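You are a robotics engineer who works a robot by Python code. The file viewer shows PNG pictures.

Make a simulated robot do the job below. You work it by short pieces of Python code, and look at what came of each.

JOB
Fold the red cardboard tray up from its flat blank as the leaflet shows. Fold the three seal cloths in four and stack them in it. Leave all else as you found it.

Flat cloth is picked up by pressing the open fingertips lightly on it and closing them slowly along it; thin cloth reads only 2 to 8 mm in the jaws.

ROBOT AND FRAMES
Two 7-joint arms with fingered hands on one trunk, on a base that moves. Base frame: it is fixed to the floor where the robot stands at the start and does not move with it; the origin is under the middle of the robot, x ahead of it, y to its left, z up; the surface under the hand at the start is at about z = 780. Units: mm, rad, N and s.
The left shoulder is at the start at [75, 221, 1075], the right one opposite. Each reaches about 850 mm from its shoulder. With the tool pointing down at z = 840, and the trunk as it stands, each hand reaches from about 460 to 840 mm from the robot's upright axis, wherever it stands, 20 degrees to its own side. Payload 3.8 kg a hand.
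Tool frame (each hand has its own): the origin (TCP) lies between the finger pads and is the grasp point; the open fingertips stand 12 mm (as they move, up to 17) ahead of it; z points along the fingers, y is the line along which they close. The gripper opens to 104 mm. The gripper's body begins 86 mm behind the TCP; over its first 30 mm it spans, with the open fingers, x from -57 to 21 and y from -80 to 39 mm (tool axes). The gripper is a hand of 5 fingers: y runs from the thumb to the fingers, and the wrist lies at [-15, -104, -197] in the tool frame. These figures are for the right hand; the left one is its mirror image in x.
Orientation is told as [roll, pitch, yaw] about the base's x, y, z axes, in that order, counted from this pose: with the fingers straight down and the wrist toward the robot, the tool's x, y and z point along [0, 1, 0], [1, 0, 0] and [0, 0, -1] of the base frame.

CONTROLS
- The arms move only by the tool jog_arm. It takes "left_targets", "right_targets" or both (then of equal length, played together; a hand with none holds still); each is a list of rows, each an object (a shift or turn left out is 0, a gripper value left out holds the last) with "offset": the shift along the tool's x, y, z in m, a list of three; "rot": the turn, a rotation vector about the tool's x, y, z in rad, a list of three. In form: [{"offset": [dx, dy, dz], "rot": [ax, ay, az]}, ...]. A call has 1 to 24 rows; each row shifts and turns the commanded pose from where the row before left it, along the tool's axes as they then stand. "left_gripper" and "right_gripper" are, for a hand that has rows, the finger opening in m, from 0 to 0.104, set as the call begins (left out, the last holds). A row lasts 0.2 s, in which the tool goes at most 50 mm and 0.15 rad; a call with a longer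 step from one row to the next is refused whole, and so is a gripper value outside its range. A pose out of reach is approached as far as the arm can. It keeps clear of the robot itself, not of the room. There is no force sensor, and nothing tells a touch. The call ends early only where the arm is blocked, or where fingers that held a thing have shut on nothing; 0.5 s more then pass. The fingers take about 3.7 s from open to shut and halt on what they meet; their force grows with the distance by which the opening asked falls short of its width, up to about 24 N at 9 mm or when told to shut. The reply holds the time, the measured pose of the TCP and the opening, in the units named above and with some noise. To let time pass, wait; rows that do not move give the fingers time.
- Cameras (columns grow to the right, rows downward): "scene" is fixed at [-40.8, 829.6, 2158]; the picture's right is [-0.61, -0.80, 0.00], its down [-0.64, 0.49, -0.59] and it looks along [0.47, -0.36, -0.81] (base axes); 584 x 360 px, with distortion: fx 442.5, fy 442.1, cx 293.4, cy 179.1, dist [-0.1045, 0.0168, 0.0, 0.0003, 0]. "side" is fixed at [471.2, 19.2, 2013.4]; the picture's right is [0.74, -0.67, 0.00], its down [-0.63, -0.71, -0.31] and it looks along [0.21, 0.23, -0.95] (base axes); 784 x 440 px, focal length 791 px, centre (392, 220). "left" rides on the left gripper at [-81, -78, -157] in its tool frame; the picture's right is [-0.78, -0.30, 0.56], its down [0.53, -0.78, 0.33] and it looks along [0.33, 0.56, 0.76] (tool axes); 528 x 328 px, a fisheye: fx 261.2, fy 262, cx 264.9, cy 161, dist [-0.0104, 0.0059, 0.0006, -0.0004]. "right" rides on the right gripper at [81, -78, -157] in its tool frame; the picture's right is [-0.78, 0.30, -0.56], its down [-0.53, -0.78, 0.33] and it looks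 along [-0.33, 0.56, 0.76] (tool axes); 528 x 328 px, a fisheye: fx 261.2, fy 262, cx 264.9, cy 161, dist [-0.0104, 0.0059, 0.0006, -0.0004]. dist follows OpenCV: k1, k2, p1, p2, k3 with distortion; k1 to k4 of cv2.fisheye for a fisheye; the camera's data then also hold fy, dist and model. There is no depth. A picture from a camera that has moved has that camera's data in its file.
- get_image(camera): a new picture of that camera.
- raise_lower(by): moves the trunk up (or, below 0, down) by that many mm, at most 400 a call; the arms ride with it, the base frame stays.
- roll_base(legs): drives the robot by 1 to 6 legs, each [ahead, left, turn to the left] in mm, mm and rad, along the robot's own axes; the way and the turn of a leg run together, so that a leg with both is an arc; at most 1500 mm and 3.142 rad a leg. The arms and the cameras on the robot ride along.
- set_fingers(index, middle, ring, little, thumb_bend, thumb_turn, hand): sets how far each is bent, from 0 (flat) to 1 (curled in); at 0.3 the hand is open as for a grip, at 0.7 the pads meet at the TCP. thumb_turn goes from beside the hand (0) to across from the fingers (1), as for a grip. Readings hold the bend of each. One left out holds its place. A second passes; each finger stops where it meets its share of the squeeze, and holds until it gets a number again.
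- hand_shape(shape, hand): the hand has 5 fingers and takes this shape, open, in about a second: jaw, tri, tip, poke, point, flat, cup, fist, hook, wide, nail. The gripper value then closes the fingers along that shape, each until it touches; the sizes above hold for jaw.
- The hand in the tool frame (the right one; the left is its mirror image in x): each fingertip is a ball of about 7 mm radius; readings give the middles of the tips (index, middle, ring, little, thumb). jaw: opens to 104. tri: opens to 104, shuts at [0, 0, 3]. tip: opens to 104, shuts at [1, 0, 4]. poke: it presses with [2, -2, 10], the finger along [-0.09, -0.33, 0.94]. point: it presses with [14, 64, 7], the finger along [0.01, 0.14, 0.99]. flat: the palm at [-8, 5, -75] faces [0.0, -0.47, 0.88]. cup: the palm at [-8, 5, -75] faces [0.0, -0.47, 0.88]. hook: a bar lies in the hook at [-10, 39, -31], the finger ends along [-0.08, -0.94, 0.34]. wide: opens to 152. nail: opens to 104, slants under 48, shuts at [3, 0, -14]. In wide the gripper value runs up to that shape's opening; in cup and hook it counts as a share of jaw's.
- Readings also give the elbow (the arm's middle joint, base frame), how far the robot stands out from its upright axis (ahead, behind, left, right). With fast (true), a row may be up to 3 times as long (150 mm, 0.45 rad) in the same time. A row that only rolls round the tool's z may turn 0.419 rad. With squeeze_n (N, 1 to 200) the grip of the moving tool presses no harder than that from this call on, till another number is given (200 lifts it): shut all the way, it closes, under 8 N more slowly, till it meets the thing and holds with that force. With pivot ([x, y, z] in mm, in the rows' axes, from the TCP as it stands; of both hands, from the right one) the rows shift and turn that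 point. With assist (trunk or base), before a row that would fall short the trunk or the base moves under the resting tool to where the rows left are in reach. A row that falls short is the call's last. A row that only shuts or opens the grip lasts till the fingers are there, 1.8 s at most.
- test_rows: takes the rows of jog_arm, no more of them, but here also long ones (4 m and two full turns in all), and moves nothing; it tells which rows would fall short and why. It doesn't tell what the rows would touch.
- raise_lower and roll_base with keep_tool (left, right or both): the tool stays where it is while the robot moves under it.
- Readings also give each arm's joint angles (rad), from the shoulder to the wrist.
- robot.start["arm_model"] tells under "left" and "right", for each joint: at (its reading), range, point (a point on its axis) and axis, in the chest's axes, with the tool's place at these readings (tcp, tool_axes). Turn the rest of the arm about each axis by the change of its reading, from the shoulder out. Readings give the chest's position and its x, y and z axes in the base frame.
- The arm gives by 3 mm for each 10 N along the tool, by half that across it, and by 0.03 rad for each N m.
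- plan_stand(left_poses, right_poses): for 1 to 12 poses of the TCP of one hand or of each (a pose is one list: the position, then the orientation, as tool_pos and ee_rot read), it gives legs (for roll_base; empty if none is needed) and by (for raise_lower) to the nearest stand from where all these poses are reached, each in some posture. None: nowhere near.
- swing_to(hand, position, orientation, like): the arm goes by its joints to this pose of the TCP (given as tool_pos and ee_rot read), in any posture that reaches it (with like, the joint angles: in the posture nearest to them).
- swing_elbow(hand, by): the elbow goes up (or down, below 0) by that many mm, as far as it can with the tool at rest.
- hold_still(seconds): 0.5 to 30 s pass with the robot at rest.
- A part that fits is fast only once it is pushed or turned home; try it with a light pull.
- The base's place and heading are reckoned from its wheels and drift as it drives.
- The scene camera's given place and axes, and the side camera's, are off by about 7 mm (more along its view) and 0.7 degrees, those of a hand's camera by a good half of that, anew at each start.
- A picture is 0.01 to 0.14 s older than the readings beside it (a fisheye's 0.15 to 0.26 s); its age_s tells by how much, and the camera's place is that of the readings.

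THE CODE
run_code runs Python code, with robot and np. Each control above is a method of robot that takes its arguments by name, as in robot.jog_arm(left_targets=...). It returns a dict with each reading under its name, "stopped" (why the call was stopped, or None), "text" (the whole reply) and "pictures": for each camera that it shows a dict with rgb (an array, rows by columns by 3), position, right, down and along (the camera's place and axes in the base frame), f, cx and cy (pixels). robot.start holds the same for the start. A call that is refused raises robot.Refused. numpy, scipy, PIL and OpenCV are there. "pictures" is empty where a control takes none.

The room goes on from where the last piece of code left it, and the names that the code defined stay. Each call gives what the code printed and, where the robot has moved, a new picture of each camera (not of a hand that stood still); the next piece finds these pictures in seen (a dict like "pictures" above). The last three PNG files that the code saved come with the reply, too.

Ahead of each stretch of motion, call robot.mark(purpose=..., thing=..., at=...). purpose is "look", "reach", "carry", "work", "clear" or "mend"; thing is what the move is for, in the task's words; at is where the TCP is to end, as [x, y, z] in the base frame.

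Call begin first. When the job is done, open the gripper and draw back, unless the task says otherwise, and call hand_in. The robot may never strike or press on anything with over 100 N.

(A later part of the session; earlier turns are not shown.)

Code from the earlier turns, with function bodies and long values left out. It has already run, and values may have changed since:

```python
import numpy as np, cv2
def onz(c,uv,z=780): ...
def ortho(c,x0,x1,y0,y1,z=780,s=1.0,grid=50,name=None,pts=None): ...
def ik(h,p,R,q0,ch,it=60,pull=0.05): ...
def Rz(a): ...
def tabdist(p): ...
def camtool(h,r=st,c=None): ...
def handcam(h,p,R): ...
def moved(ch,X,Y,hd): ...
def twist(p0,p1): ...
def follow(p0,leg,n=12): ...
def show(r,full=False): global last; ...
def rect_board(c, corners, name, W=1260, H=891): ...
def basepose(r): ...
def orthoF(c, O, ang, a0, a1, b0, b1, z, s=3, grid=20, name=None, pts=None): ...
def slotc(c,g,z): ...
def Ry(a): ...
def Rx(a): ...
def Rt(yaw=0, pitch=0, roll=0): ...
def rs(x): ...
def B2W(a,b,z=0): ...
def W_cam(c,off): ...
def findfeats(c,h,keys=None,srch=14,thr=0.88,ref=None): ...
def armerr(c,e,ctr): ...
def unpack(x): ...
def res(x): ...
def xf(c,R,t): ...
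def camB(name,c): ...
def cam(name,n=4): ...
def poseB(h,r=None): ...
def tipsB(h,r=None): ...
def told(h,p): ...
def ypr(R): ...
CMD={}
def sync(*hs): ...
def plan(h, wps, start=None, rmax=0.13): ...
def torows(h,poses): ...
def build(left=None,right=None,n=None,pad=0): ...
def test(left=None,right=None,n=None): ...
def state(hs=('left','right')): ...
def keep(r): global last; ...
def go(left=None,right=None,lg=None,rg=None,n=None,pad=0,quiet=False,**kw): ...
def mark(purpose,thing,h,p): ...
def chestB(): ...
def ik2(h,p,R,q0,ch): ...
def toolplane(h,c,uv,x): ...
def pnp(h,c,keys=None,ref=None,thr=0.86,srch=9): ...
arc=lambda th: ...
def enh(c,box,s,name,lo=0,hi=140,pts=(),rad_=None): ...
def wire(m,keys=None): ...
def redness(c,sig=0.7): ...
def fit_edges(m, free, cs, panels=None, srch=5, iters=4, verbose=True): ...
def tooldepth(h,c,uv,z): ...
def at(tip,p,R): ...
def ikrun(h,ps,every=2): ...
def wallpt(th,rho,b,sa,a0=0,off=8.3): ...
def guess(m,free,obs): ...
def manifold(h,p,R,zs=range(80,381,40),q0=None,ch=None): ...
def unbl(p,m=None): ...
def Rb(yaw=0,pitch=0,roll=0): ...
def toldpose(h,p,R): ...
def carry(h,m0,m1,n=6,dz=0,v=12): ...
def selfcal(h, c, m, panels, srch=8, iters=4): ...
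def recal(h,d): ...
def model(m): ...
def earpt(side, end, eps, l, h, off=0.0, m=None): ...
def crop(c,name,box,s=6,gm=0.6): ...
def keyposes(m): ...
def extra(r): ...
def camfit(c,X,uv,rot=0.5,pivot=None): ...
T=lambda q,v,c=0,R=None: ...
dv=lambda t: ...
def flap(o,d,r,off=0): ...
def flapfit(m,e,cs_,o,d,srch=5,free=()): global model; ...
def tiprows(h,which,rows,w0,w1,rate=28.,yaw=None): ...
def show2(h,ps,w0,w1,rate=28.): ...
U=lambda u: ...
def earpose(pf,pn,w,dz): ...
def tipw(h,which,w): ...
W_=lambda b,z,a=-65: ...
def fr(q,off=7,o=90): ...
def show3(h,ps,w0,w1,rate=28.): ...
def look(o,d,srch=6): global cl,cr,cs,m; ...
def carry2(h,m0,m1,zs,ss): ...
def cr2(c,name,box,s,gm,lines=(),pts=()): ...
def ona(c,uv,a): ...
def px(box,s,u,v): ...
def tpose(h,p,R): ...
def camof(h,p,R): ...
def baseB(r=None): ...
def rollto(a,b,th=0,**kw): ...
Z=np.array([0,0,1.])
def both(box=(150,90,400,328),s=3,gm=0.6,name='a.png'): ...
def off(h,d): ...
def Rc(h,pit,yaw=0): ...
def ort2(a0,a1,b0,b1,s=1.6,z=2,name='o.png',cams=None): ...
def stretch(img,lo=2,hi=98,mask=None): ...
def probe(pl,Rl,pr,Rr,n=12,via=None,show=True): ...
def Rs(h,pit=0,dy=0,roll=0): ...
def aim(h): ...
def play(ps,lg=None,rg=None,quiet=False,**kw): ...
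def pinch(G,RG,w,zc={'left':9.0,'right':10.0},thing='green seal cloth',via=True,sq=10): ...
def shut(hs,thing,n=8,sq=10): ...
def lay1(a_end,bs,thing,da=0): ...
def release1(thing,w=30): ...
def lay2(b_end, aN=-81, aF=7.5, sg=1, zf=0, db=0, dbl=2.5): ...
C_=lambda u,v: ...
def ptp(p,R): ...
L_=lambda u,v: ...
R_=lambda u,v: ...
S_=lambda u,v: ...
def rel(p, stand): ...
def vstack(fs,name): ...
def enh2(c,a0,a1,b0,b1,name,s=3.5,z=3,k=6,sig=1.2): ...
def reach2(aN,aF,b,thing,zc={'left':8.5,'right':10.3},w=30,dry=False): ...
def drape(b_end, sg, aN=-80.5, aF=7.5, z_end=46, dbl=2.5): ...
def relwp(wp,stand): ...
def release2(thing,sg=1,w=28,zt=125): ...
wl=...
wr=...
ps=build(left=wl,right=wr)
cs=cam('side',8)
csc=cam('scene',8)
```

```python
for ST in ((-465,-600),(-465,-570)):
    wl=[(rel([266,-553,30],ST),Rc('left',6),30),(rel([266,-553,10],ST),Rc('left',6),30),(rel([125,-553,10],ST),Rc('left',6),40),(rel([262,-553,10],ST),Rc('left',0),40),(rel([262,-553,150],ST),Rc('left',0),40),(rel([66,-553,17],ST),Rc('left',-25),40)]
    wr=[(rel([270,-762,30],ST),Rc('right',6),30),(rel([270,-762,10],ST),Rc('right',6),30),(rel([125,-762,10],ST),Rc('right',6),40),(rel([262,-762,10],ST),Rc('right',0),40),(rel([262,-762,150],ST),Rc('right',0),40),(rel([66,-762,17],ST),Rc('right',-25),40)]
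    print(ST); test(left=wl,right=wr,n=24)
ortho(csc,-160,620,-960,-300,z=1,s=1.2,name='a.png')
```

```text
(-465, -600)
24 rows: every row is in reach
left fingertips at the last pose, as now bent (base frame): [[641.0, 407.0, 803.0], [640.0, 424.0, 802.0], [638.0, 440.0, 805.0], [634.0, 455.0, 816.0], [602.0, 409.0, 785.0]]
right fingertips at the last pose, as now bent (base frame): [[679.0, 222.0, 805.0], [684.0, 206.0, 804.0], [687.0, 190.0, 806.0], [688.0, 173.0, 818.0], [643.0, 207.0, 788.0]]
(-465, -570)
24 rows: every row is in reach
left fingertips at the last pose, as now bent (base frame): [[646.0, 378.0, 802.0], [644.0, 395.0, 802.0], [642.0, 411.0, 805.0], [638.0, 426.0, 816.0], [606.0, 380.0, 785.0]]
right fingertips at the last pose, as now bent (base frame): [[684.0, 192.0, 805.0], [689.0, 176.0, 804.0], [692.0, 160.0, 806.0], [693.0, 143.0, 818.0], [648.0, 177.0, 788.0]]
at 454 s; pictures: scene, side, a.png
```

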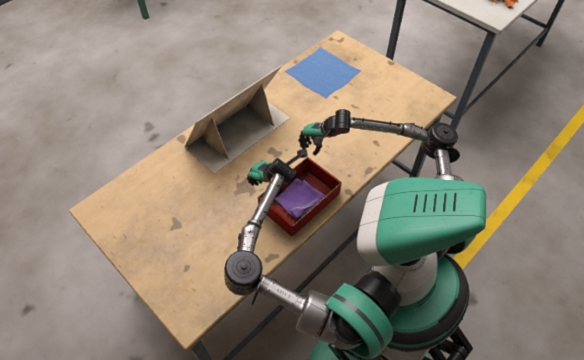

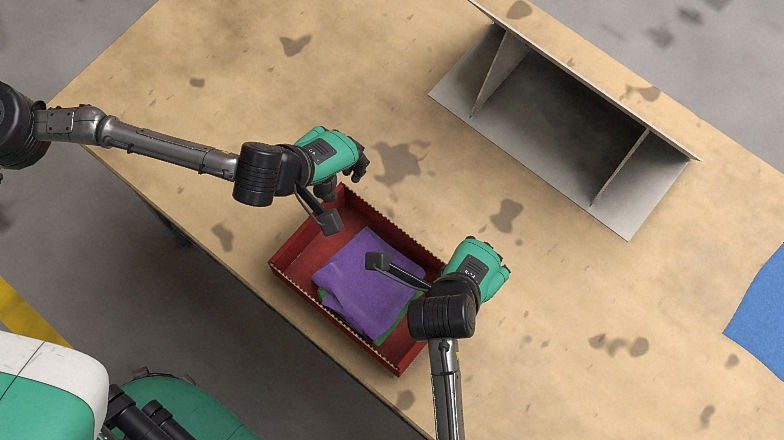

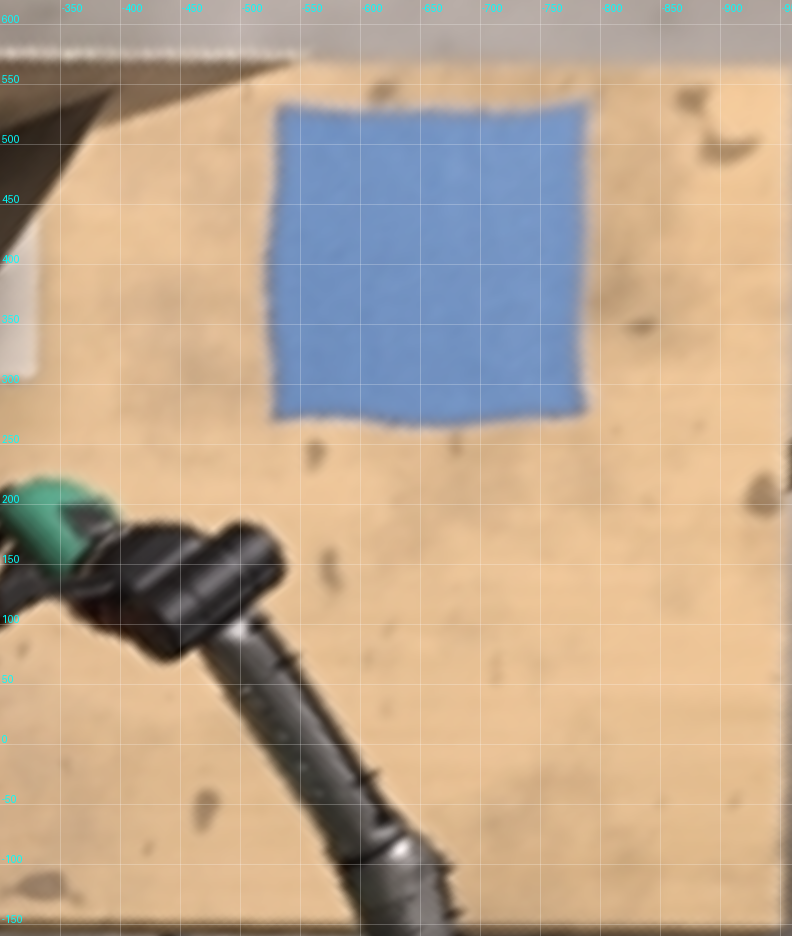

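```python
ST=(-467,-590)
mark('reach','blue seal cloth',h='left',p=CMD['left'][0]+[104,-670,0])
rollto(ST[0],ST[1],0)
state()
cl=cam('left'); cr=cam('right'); cs=cam('side'); csc=cam('scene')
ort2(40,600,-900,-440,s=1.5,z=1,name='a.png')
try: eR=pnp('right',cr,keys=['st5','st7','st4','st9','bluNL','standNR'],srch=16)
except Exception as e: print(e)
try: eL=pnp('left',cl,keys=['st5','st7','st4','st9','bluNL','standNR'],srch=16)
except Exception as e: print(e)
```

```text
leg [ 1.07447e+02 -6.69249e+02  1.10000e-02] now [-4.54785e+02 -6.20946e+02  1.40000e-02] None []
left p [ 156.8 -629.8  150.4] ypr [-3.4 -0.3 -3. ] err [0. 0. 0.] [0. 0. 0.] w 28.6 q [ 1.96  0.42 -1.61  1.62  1.13 -1.28  1.22]
   tips [[177.2, -637.3, 147.1], [179.0, -620.3, 146.8], [181.2, -604.7, 149.6], [183.2, -589.0, 160.8], [135.4, -628.4, 147.4]]
right p [ 160.6 -844.6  150.4] ypr [5.6 0.  2.9] err [0. 0. 0.] [0. 0. 0.] w 28.9 q [ 1.76  1.02 -1.36  1.78  1.21 -1.21  0.73]
   tips [[180.3, -836.8, 146.3], [182.1, -853.1, 146.0], [184.2, -869.4, 148.8], [187.2, -885.9, 159.7], [138.6, -846.1, 147.7]]
right ['st5'] shift [-7.3  2.7 -0.4] turn [0.03 0.07 0.17] cost 1.5
left ['st5'] shift [-0.9  4.   0.7] turn [0.06 0.01 0.04] cost 0.5
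at 458 s; pictures: scene, right, left, side, _o.png, a.png
```

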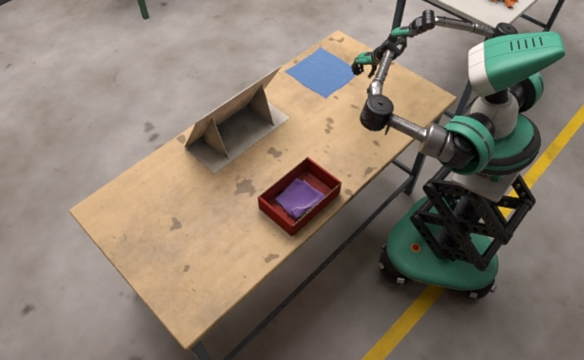

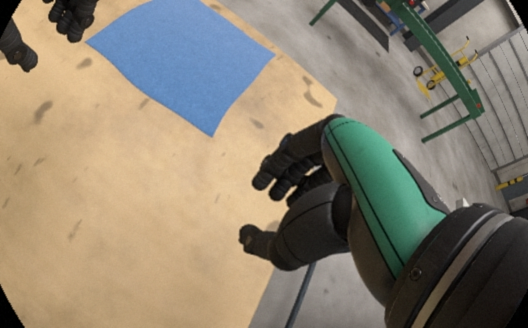

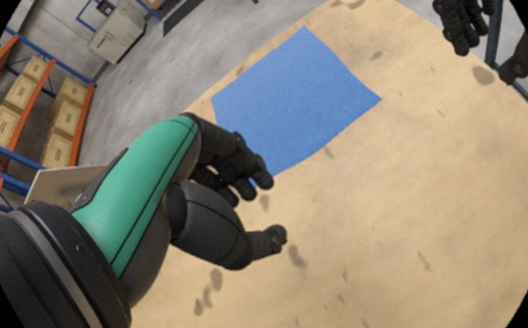

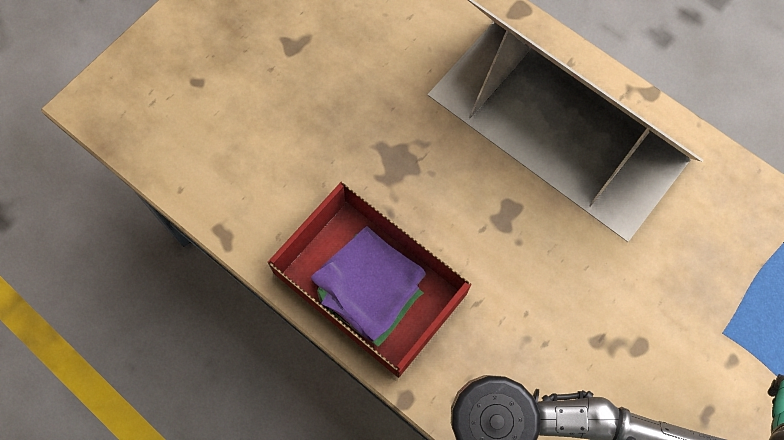

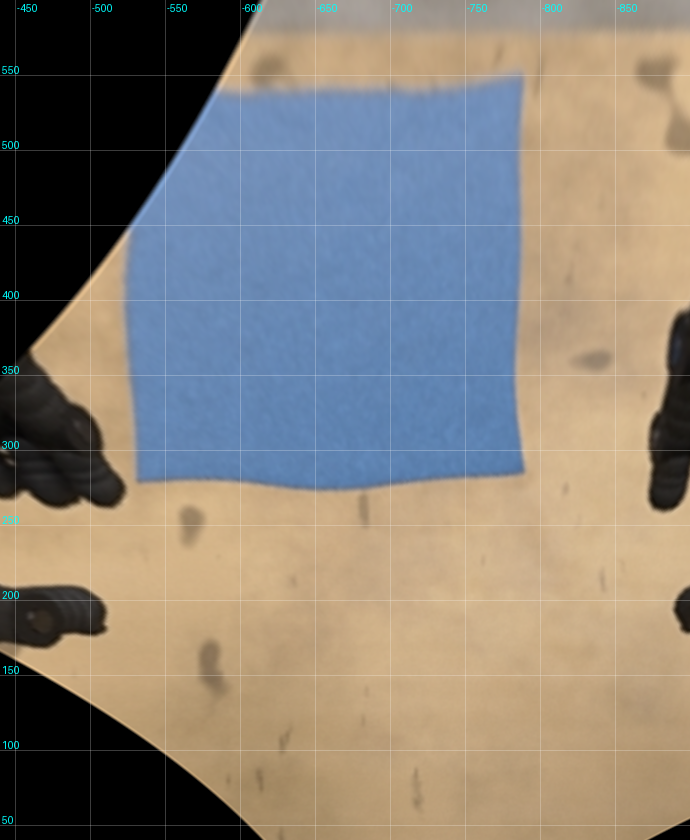

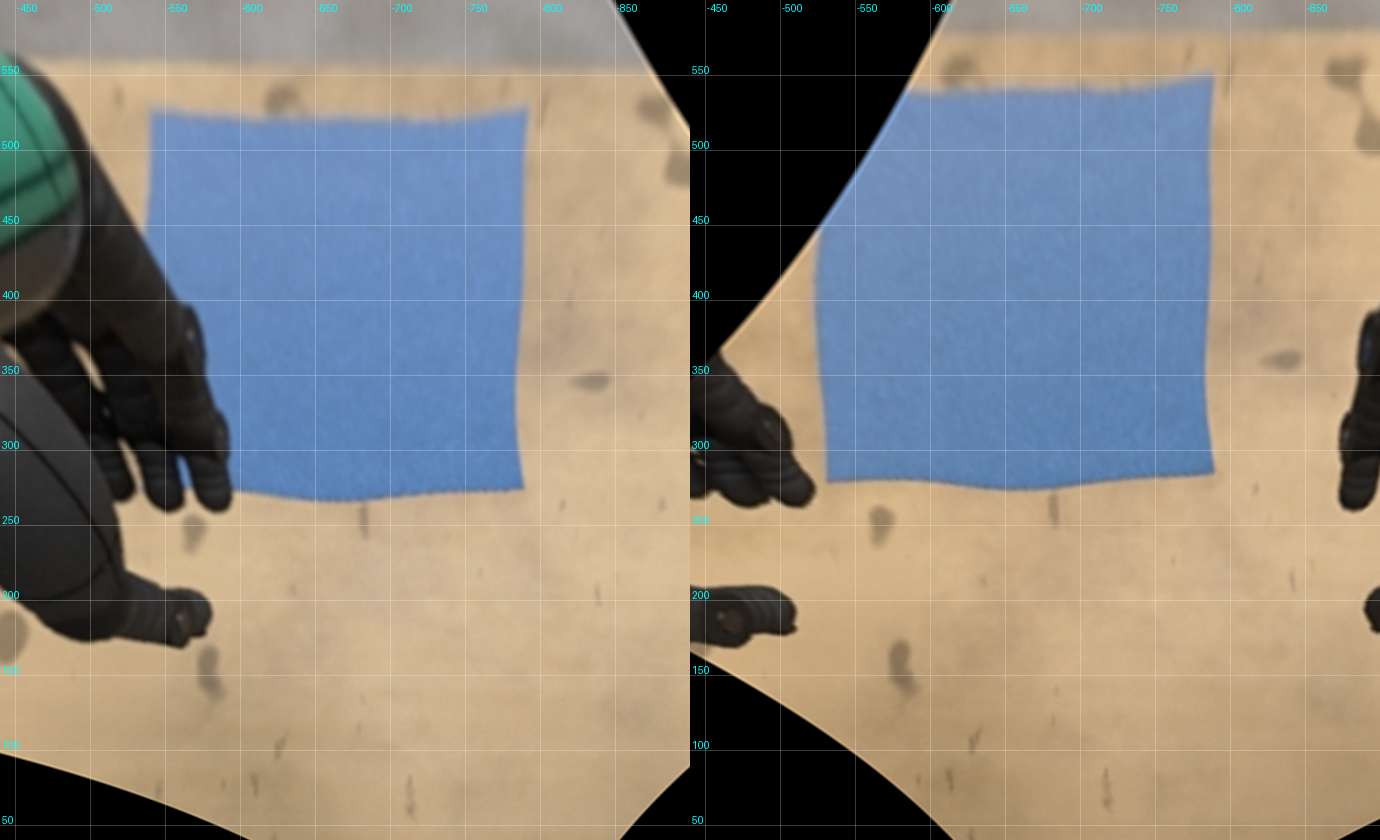

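```python
recal('left',[-2,4,0]); recal('right',[-8,2.5,0])
GD={'left':np.array([266,-556,0.]),'right':np.array([270,-759,0.])}
zc={'left':7.0,'right':11.5}
wp={h:[(GD[h]+[-12,-6,48],Rc(h,6),22,18),(GD[h]+21*Z,Rc(h,6),10),(GD[h]+zc[h]*Z,Rc(h,6),4)] for h in GD}
mark('reach','blue seal cloth',h='right',p=wp['right'][-1][0])
go(**wp,pad=1)
cl=cam('left'); cr=cam('right')
ort2(200,560,-850,-470,s=1.9,z=1,name='b.png')
both(name='a.png')
print([l for l in last['text'].split('\n') if 'elbow' in l])
```

```text
left p [ 266.4 -557.     7.9] ypr [-4.6  5.7 -3.1] err [ 0.4 -1.   0.9] [-0.1 -0.3 -0. ] w 28.9 q [ 1.68  0.27 -1.63  0.95  1.22 -0.97  0.73]
   tips [[286.2, -564.9, 2.5], [287.9, -547.4, 2.6], [291.1, -532.4, 4.7], [294.6, -516.8, 15.7], [244.8, -555.1, 7.1]]
right p [ 271.3 -759.9   14.7] ypr [4.6 5.6 3.2] err [ 1.3 -0.9  3.2] [ 0.2 -0.4  0. ] w 29.6 q [ 1.62  0.42 -1.45  0.95  1.18 -1.    0.56]
   tips [[290.7, -752.5, 8.7], [291.6, -769.7, 8.7], [294.2, -785.2, 10.9], [297.9, -801.7, 21.6], [249.0, -761.0, 14.1]]
['left_elbow: [657.2, -62.1, 1039.1]', 'right_elbow: [757.0, -637.1, 1027.0]']
at 461 s; pictures: scene, right, left, side, _o.png, b.png, a.png
```

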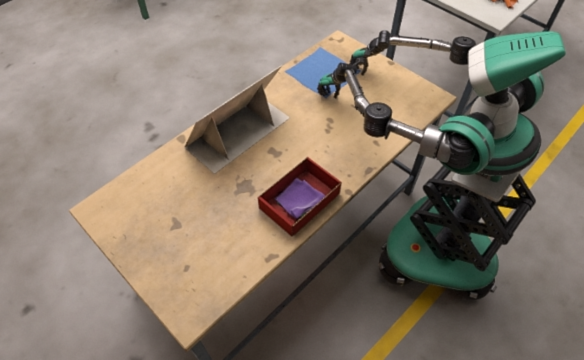

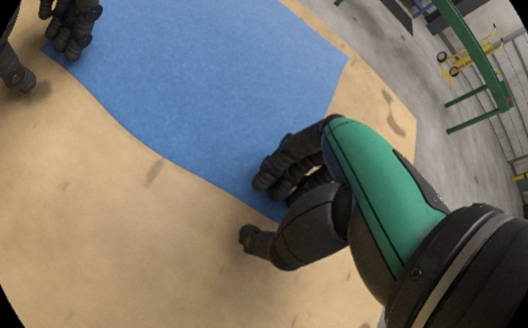

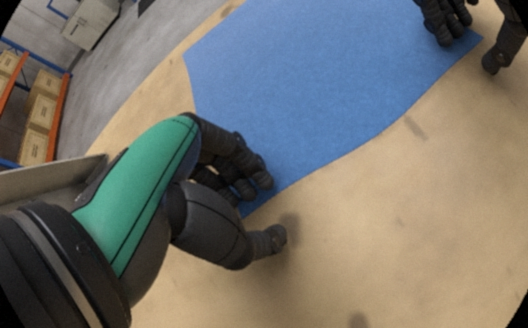

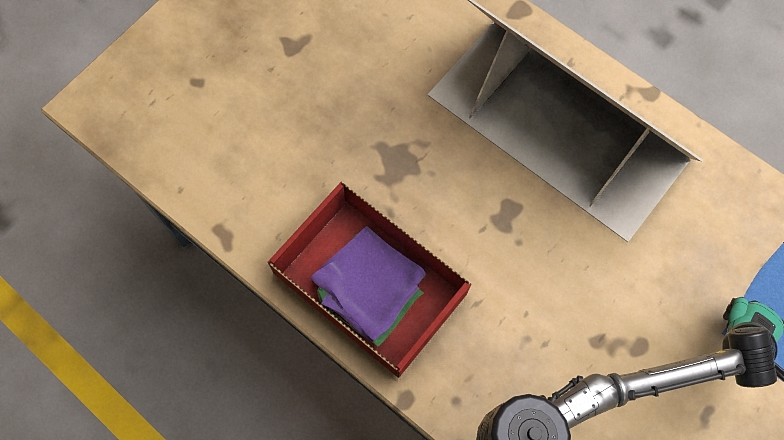

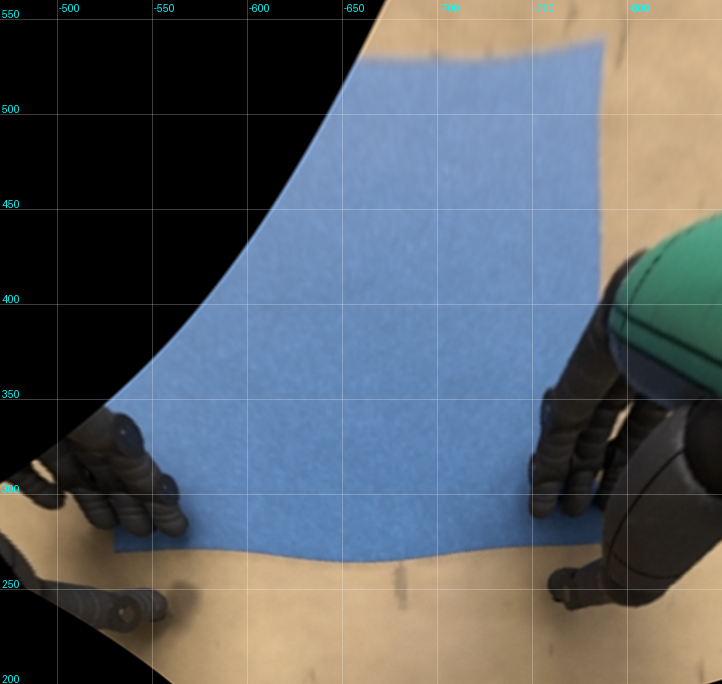

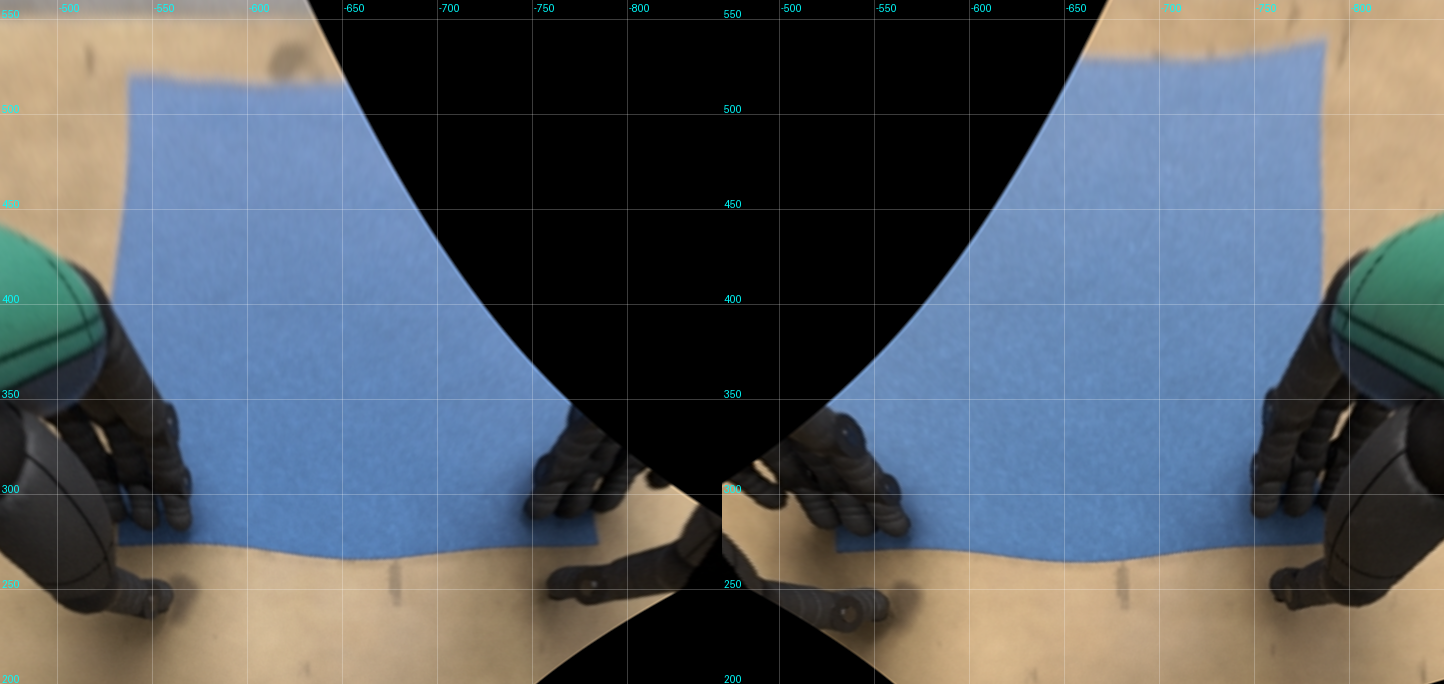

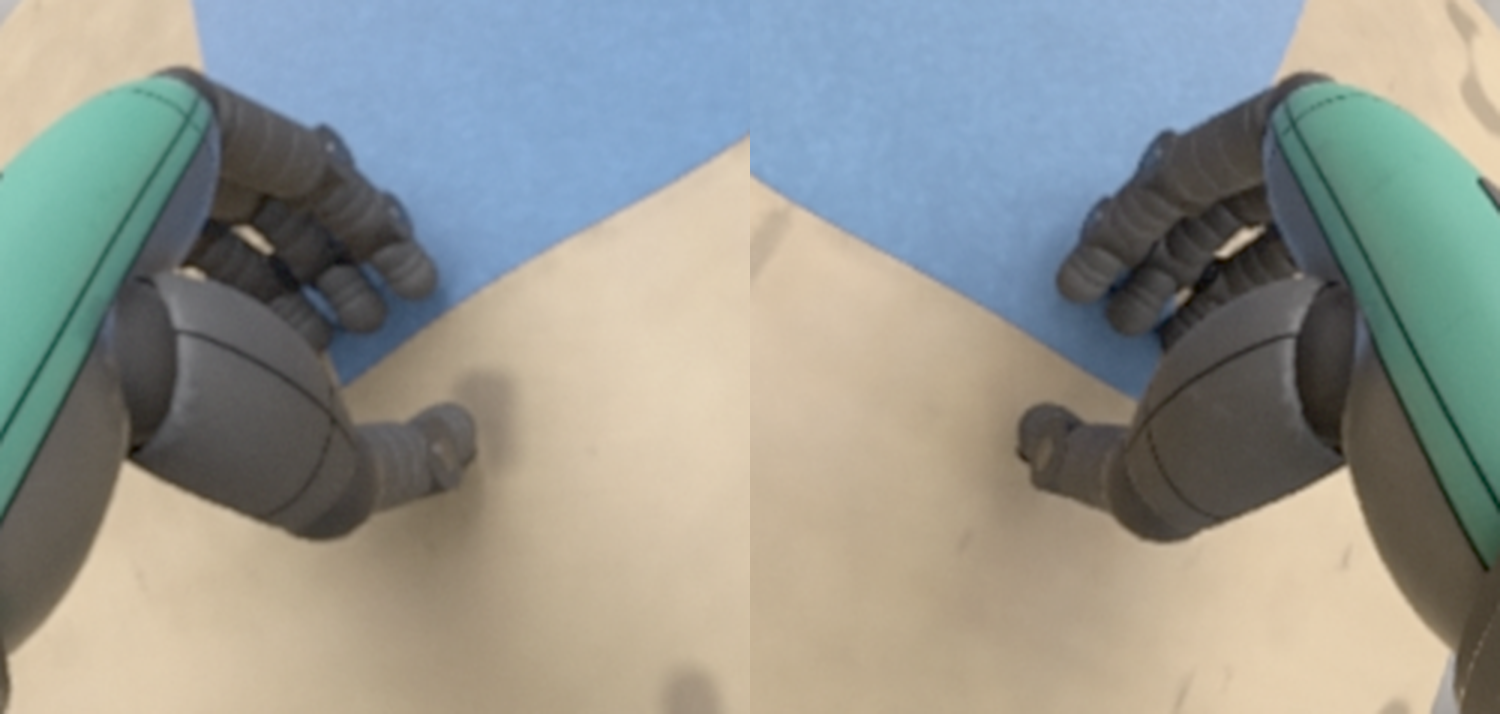

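```python
recal('left',[0,0,5])
zl_=CMD['left'][0][2]-2.3
wl=[(off('left',[0,0,-2.3]),None,1.2),(np.array([126,-556,zl_+0.8]),None,12)]; wr=[(off('right',[0,0,0.1]),None,0.05),(np.array([127,-759,11.8]),None,12)]
mark('carry','blue seal cloth',h='right',p=wr[-1][0])
go(left=wl,right=wr,pad=1)
cl=cam('left'); cr=cam('right'); csc=cam('scene')
ortho(csc,80,460,-850,-470,z=1,s=1.9,name='b.png')
ort2(80,460,-850,-470,s=1.9,z=1,name='a.png')
```

```text
left p [ 126.6 -557.3   15.4] ypr [-4.5  5.2 -3.1] err [ 0.6 -1.3  4.9] [-0.2 -0.8  0. ] w 26.9 q [ 1.73  0.63 -1.72  1.75  0.98 -1.11  1.22]
   tips [[146.5, -565.2, 10.2], [147.7, -547.9, 8.7], [151.4, -532.7, 12.4], [154.7, -517.1, 23.4], [105.0, -555.4, 14.4]]
right p [ 129. -759.   16.] ypr [4.6 5.2 2.9] err [ 2.  -0.   4.2] [-0.  -0.8  0.1] w 27.5 q [ 1.57  0.83 -1.49  1.78  0.97 -1.14  1.01]
   tips [[148.4, -751.7, 10.1], [149.5, -768.4, 10.0], [151.9, -784.3, 12.5], [155.5, -800.8, 23.3], [106.7, -760.2, 15.3]]
at 464 s; pictures: scene, right, left, side, b.png, _o.png, a.png
```

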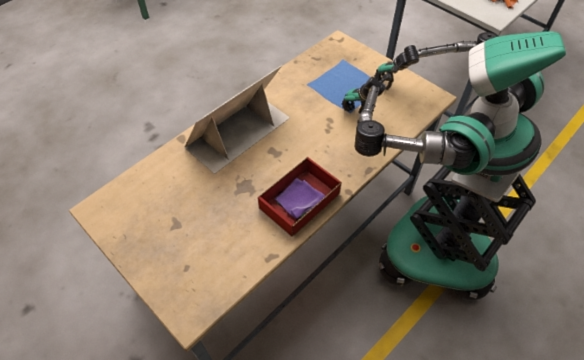

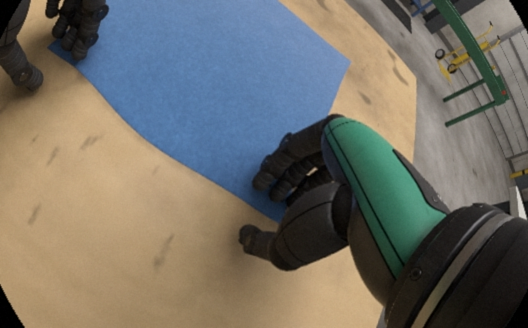

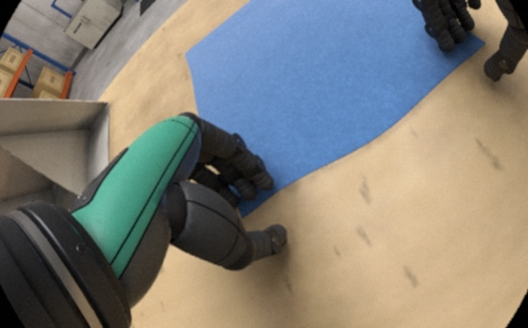

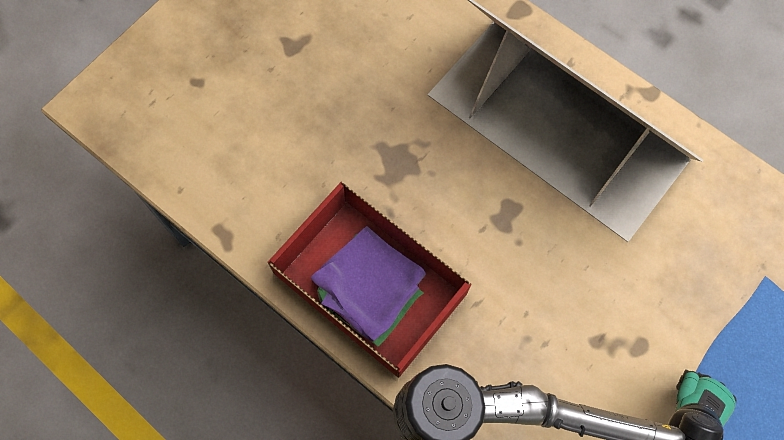

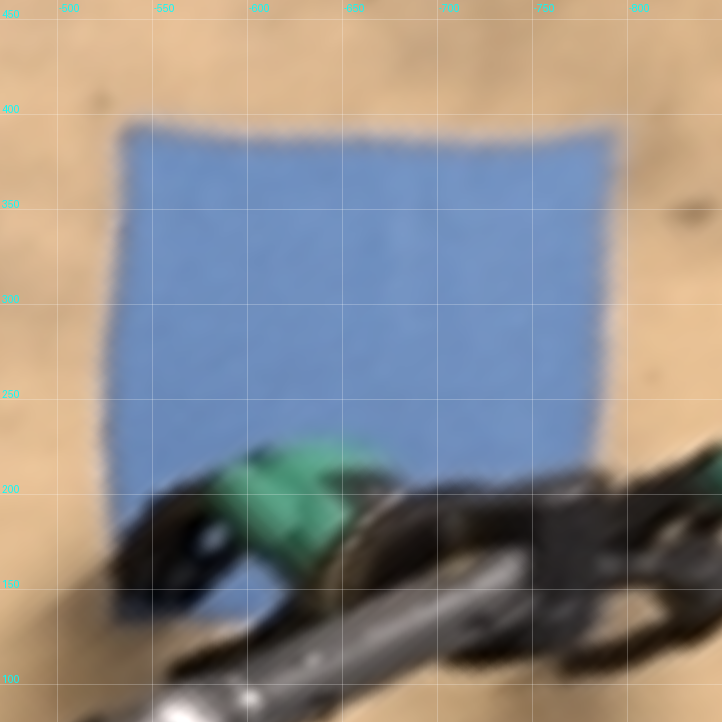

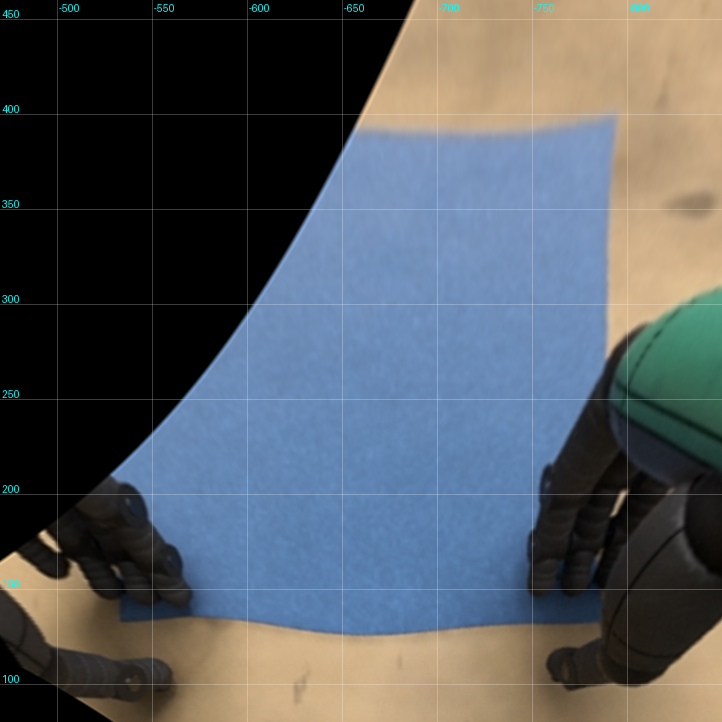

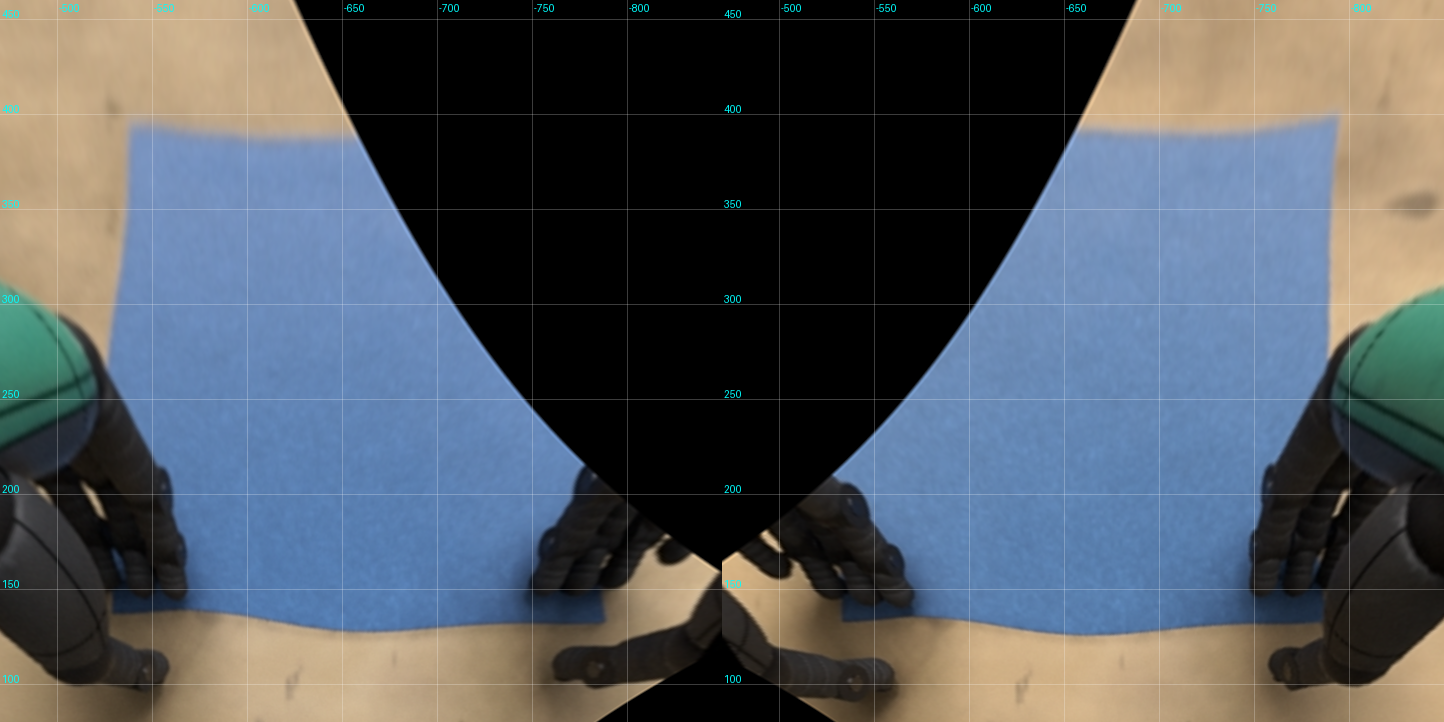

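```python
G={'left':np.array([264,-553,0.]),'right':np.array([260.5,-761,0.])}; RG={h:Rc(h,0) for h in G}
zc={'left':9.0,'right':10.6}
wp={h:[(off(h,[2,0,14]),None,7,4),((G[h]+CMD[h][0]*[1,1,0])/2+42*Z,Rc(h,3),20,30),(G[h]+[-4,0,28],RG[h],18,8),(G[h]+(zc[h]+9)*Z,RG[h],8),(G[h]+zc[h]*Z,RG[h],4)] for h in G}
mark('reach','blue seal cloth',h='right',p=wp['right'][-1][0])
go(**wp,pad=1)
cl=cam('left'); cr=cam('right'); csc=cam('scene')
ort2(80,460,-850,-470,s=1.9,z=1,name='a.png')
```

```text
left p [ 263.6 -554.6   11.2] ypr [-4.7 -0.1 -3. ] err [-0.4 -1.6  2.2] [ 0.  -0.1 -0.2] w 26.9 q [ 1.69  0.35 -1.68  1.11  1.09 -0.89  0.88]
   tips [[283.8, -562.5, 7.9], [285.2, -545.2, 6.5], [288.6, -530.0, 10.4], [290.9, -514.4, 21.6], [242.2, -552.7, 8.2]]
right p [ 261.6 -761.6   13.2] ypr [ 4.4 -0.3  3. ] err [ 1.1 -0.6  2.6] [ 0.  -0.3 -0.1] w 28.6 q [ 1.58  0.53 -1.46  1.17  1.03 -0.94  0.72]
   tips [[281.5, -754.3, 9.2], [283.5, -771.0, 10.0], [284.7, -787.0, 11.6], [287.3, -803.5, 22.6], [239.6, -762.7, 10.4]]
at 468 s; pictures: scene, right, left, side, _o.png, a.png
```

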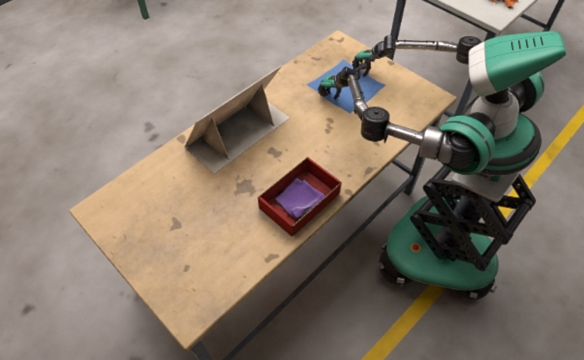

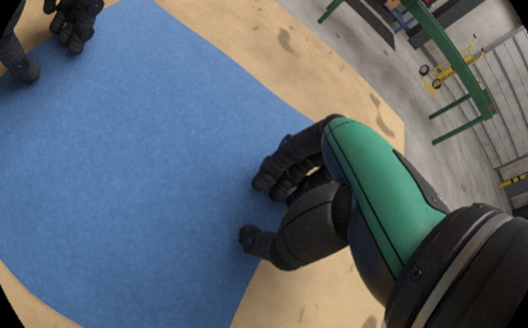

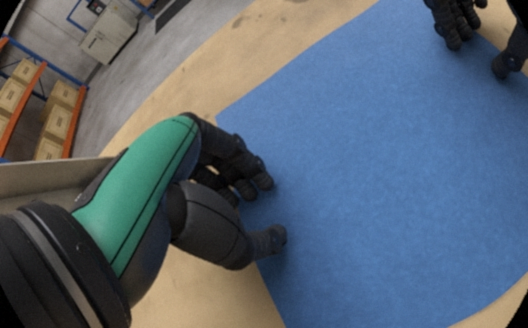

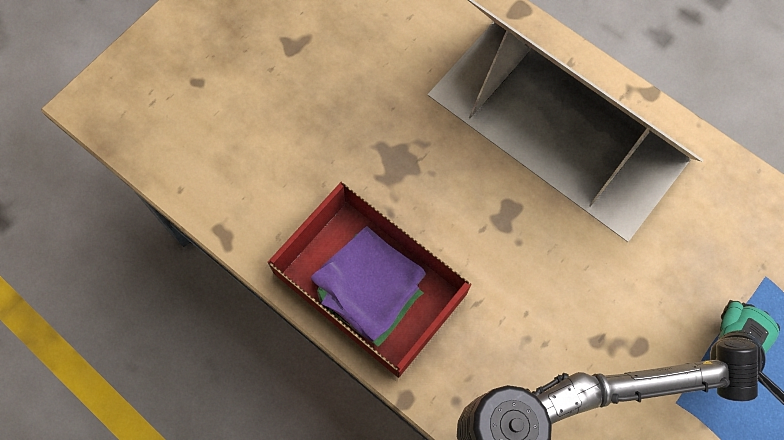

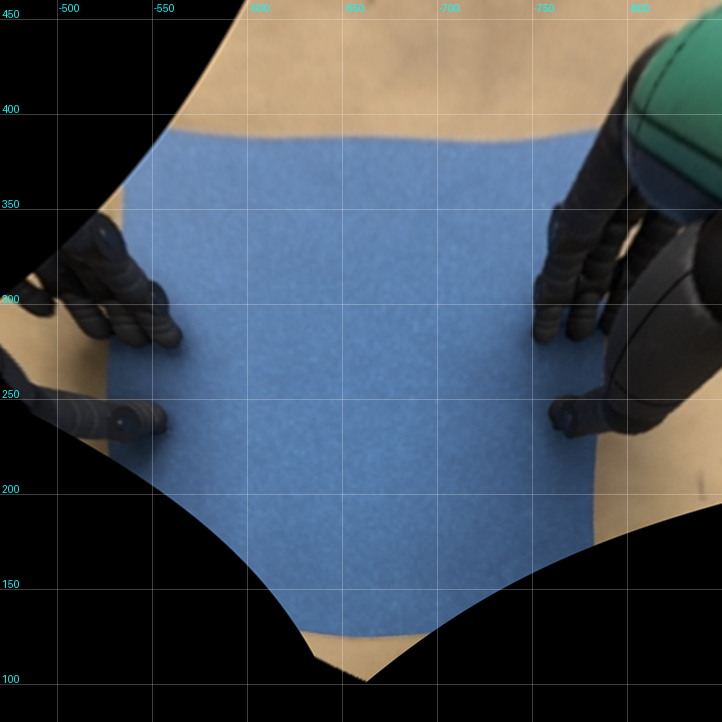

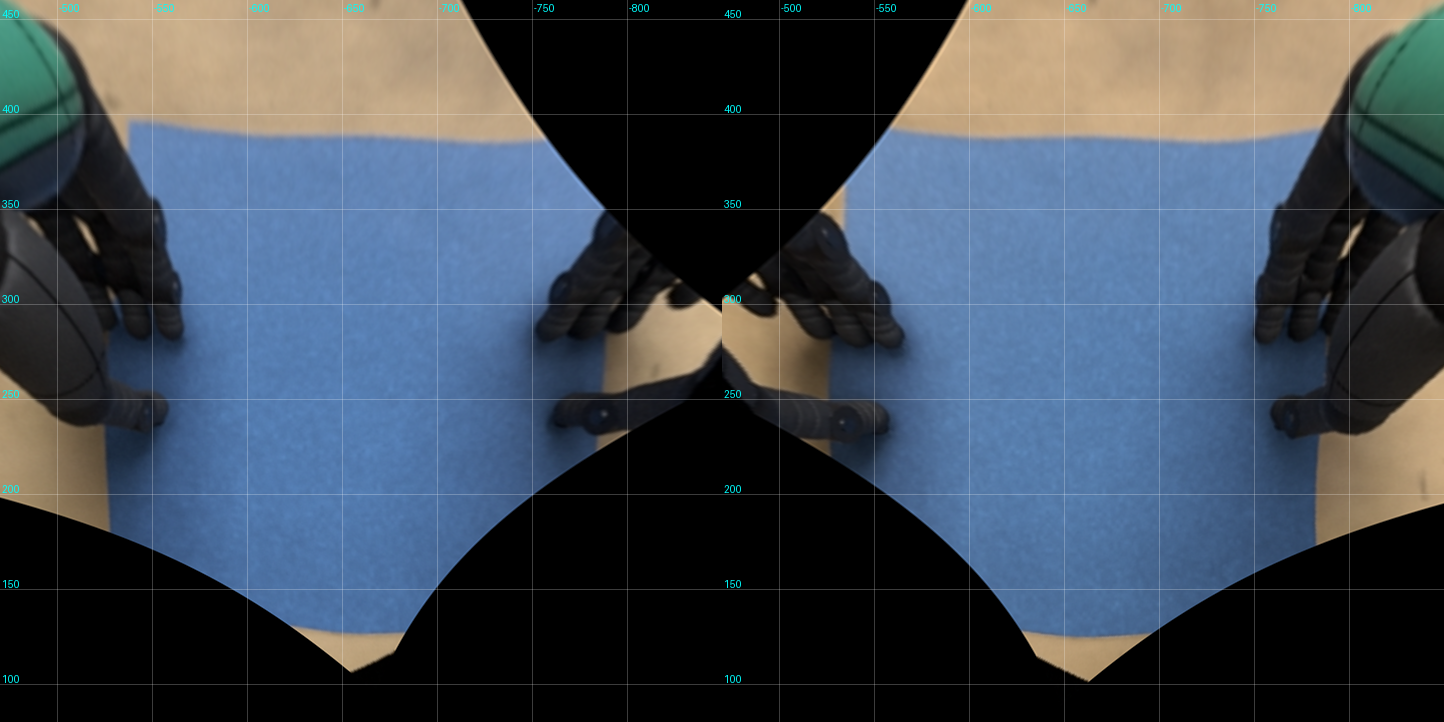

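```python
recal('left',[-2.5,0,0])
shut(['left','right'],'blue seal cloth')
wp={h:[(off(h,[0,-sg*1.0,22]),None,6),(off(h,[0,-sg*1.5,90]),None,14),(off(h,[-2,-sg*1.5,139]),None,14)] for h,sg in(('left',1),('right',-1))}
mark('work','blue seal cloth',h='right',p=wp['right'][-1][0])
go(**wp,pad=1)
cl=cam('left'); cr=cam('right'); csc=cam('scene'); cs=cam('side')
both(box=(0,0,400,328),s=2,name='a.png')
crop(csc,'b.png',(290,20,410,140),s=7,gm=0.8)
```

```text
left p [ 260.5 -555.1   12.6] ypr [-4.7 -0.1 -3. ] err [-1.  -2.1  3.6] [ 0.  -0.1 -0.2] w 0.0 q [ 1.69  0.35 -1.68  1.11  1.09 -0.89  0.88]
   tips [[263.5, -562.5, 9.1], [263.2, -544.3, 6.7], [262.7, -528.7, 11.5], [266.6, -512.4, 21.7], [256.1, -554.4, 8.7]]
right p [ 260.7 -760.2   14.6] ypr [ 4.5 -0.1  3.1] err [0.2 0.8 4. ] [ 0.1 -0.1 -0. ] w 0.0 q [ 1.58  0.53 -1.45  1.17  1.03 -0.94  0.72]
   tips [[263.6, -753.7, 10.2], [266.2, -770.5, 8.7], [261.7, -787.5, 12.9], [266.3, -803.4, 23.8], [250.7, -760.4, 11.7]]
left p [ 259.2 -555.6  147.7] ypr [-4.6  0.1 -2.7] err [-0.3 -1.1 -0.3] [ 0.3  0.1 -0.1] w 0.0 q [ 1.9   0.38 -1.6   1.17  1.24 -1.1   0.8 ]
   tips [[262.8, -561.6, 142.8], [262.9, -545.7, 143.9], [265.9, -529.3, 146.4], [268.2, -513.5, 157.9], [253.9, -554.4, 143.3]]
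right p [ 259.1 -761.1  148.5] ypr [4.5 0.1 3.1] err [ 0.6 -1.6 -1.1] [ 0.1  0.1 -0. ] w 0.0 q [ 1.78  0.55 -1.38  1.21  1.16 -1.18  0.65]
   tips [[262.0, -754.6, 144.1], [264.6, -771.4, 142.5], [260.1, -788.3, 146.8], [264.8, -804.2, 157.7], [251.8, -762.9, 144.1]]
at 479 s; pictures: scene, right, left, side, a.png, b.png
```

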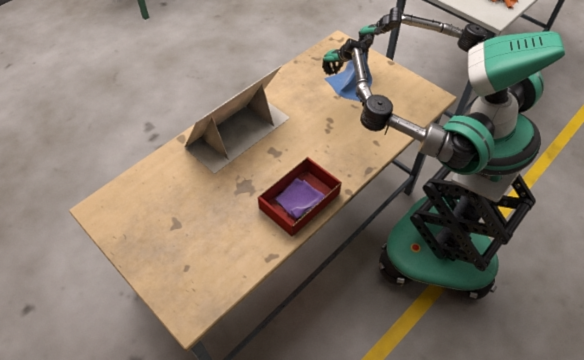

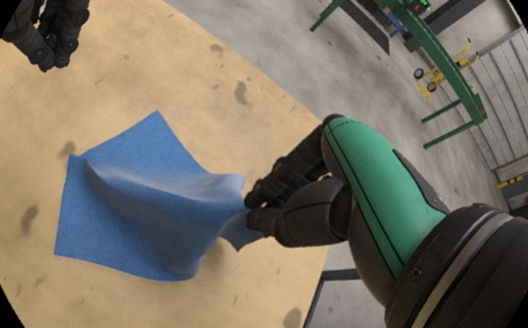

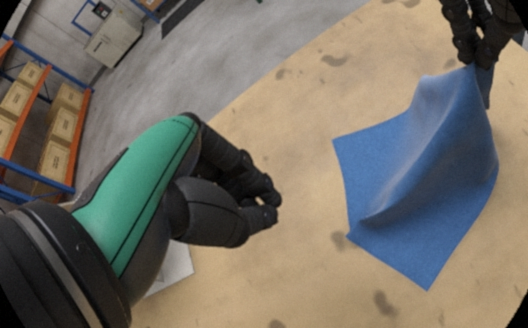

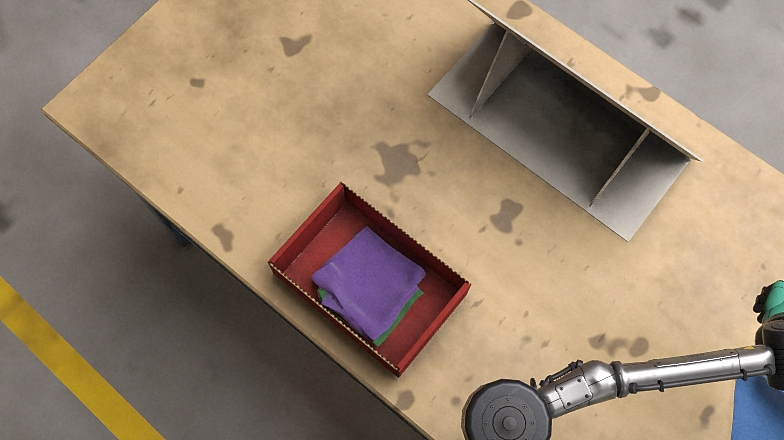

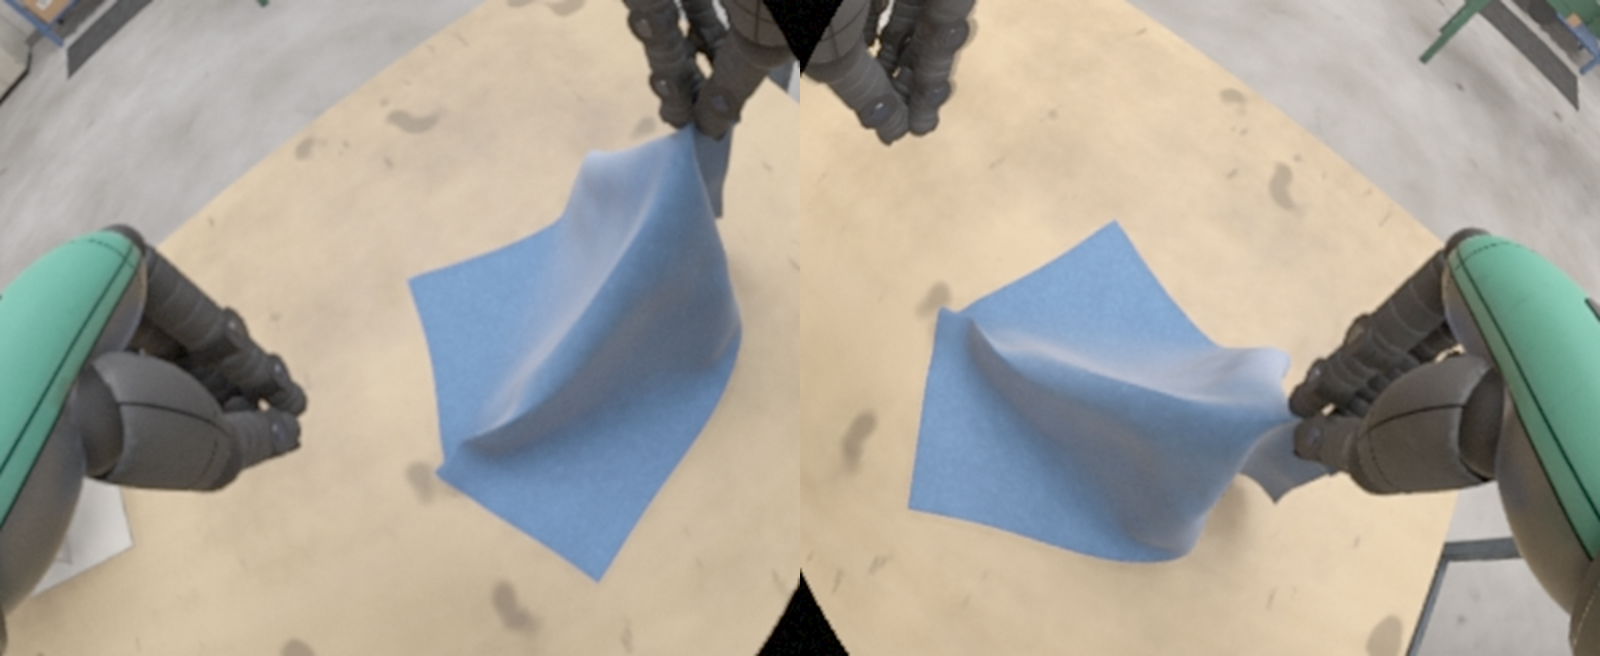

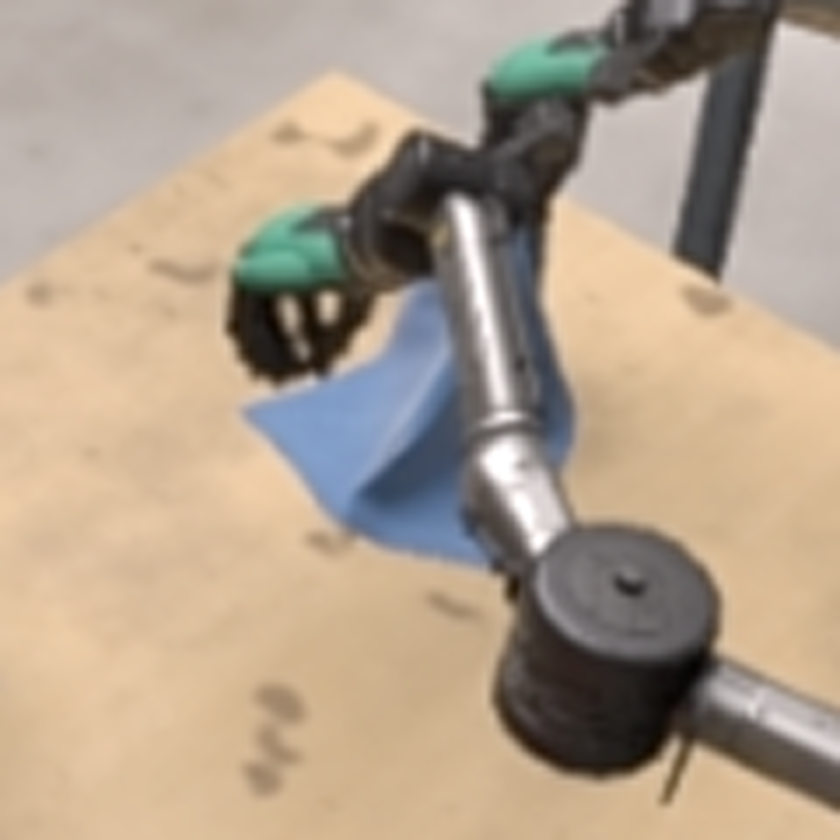

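```python
cl=cam('left',8); cr=cam('right',8)
ort2(110,420,-800,-500,s=2.6,z=1,name='a.png')
bl=(330,120,500,300); br=(40,100,250,290)
crop(cl,'b.png',bl,s=5,gm=0.8); crop(cr,'c.png',br,s=5,gm=0.8)
```

```text
at 486 s; pictures: a.png, b.png, c.png
```

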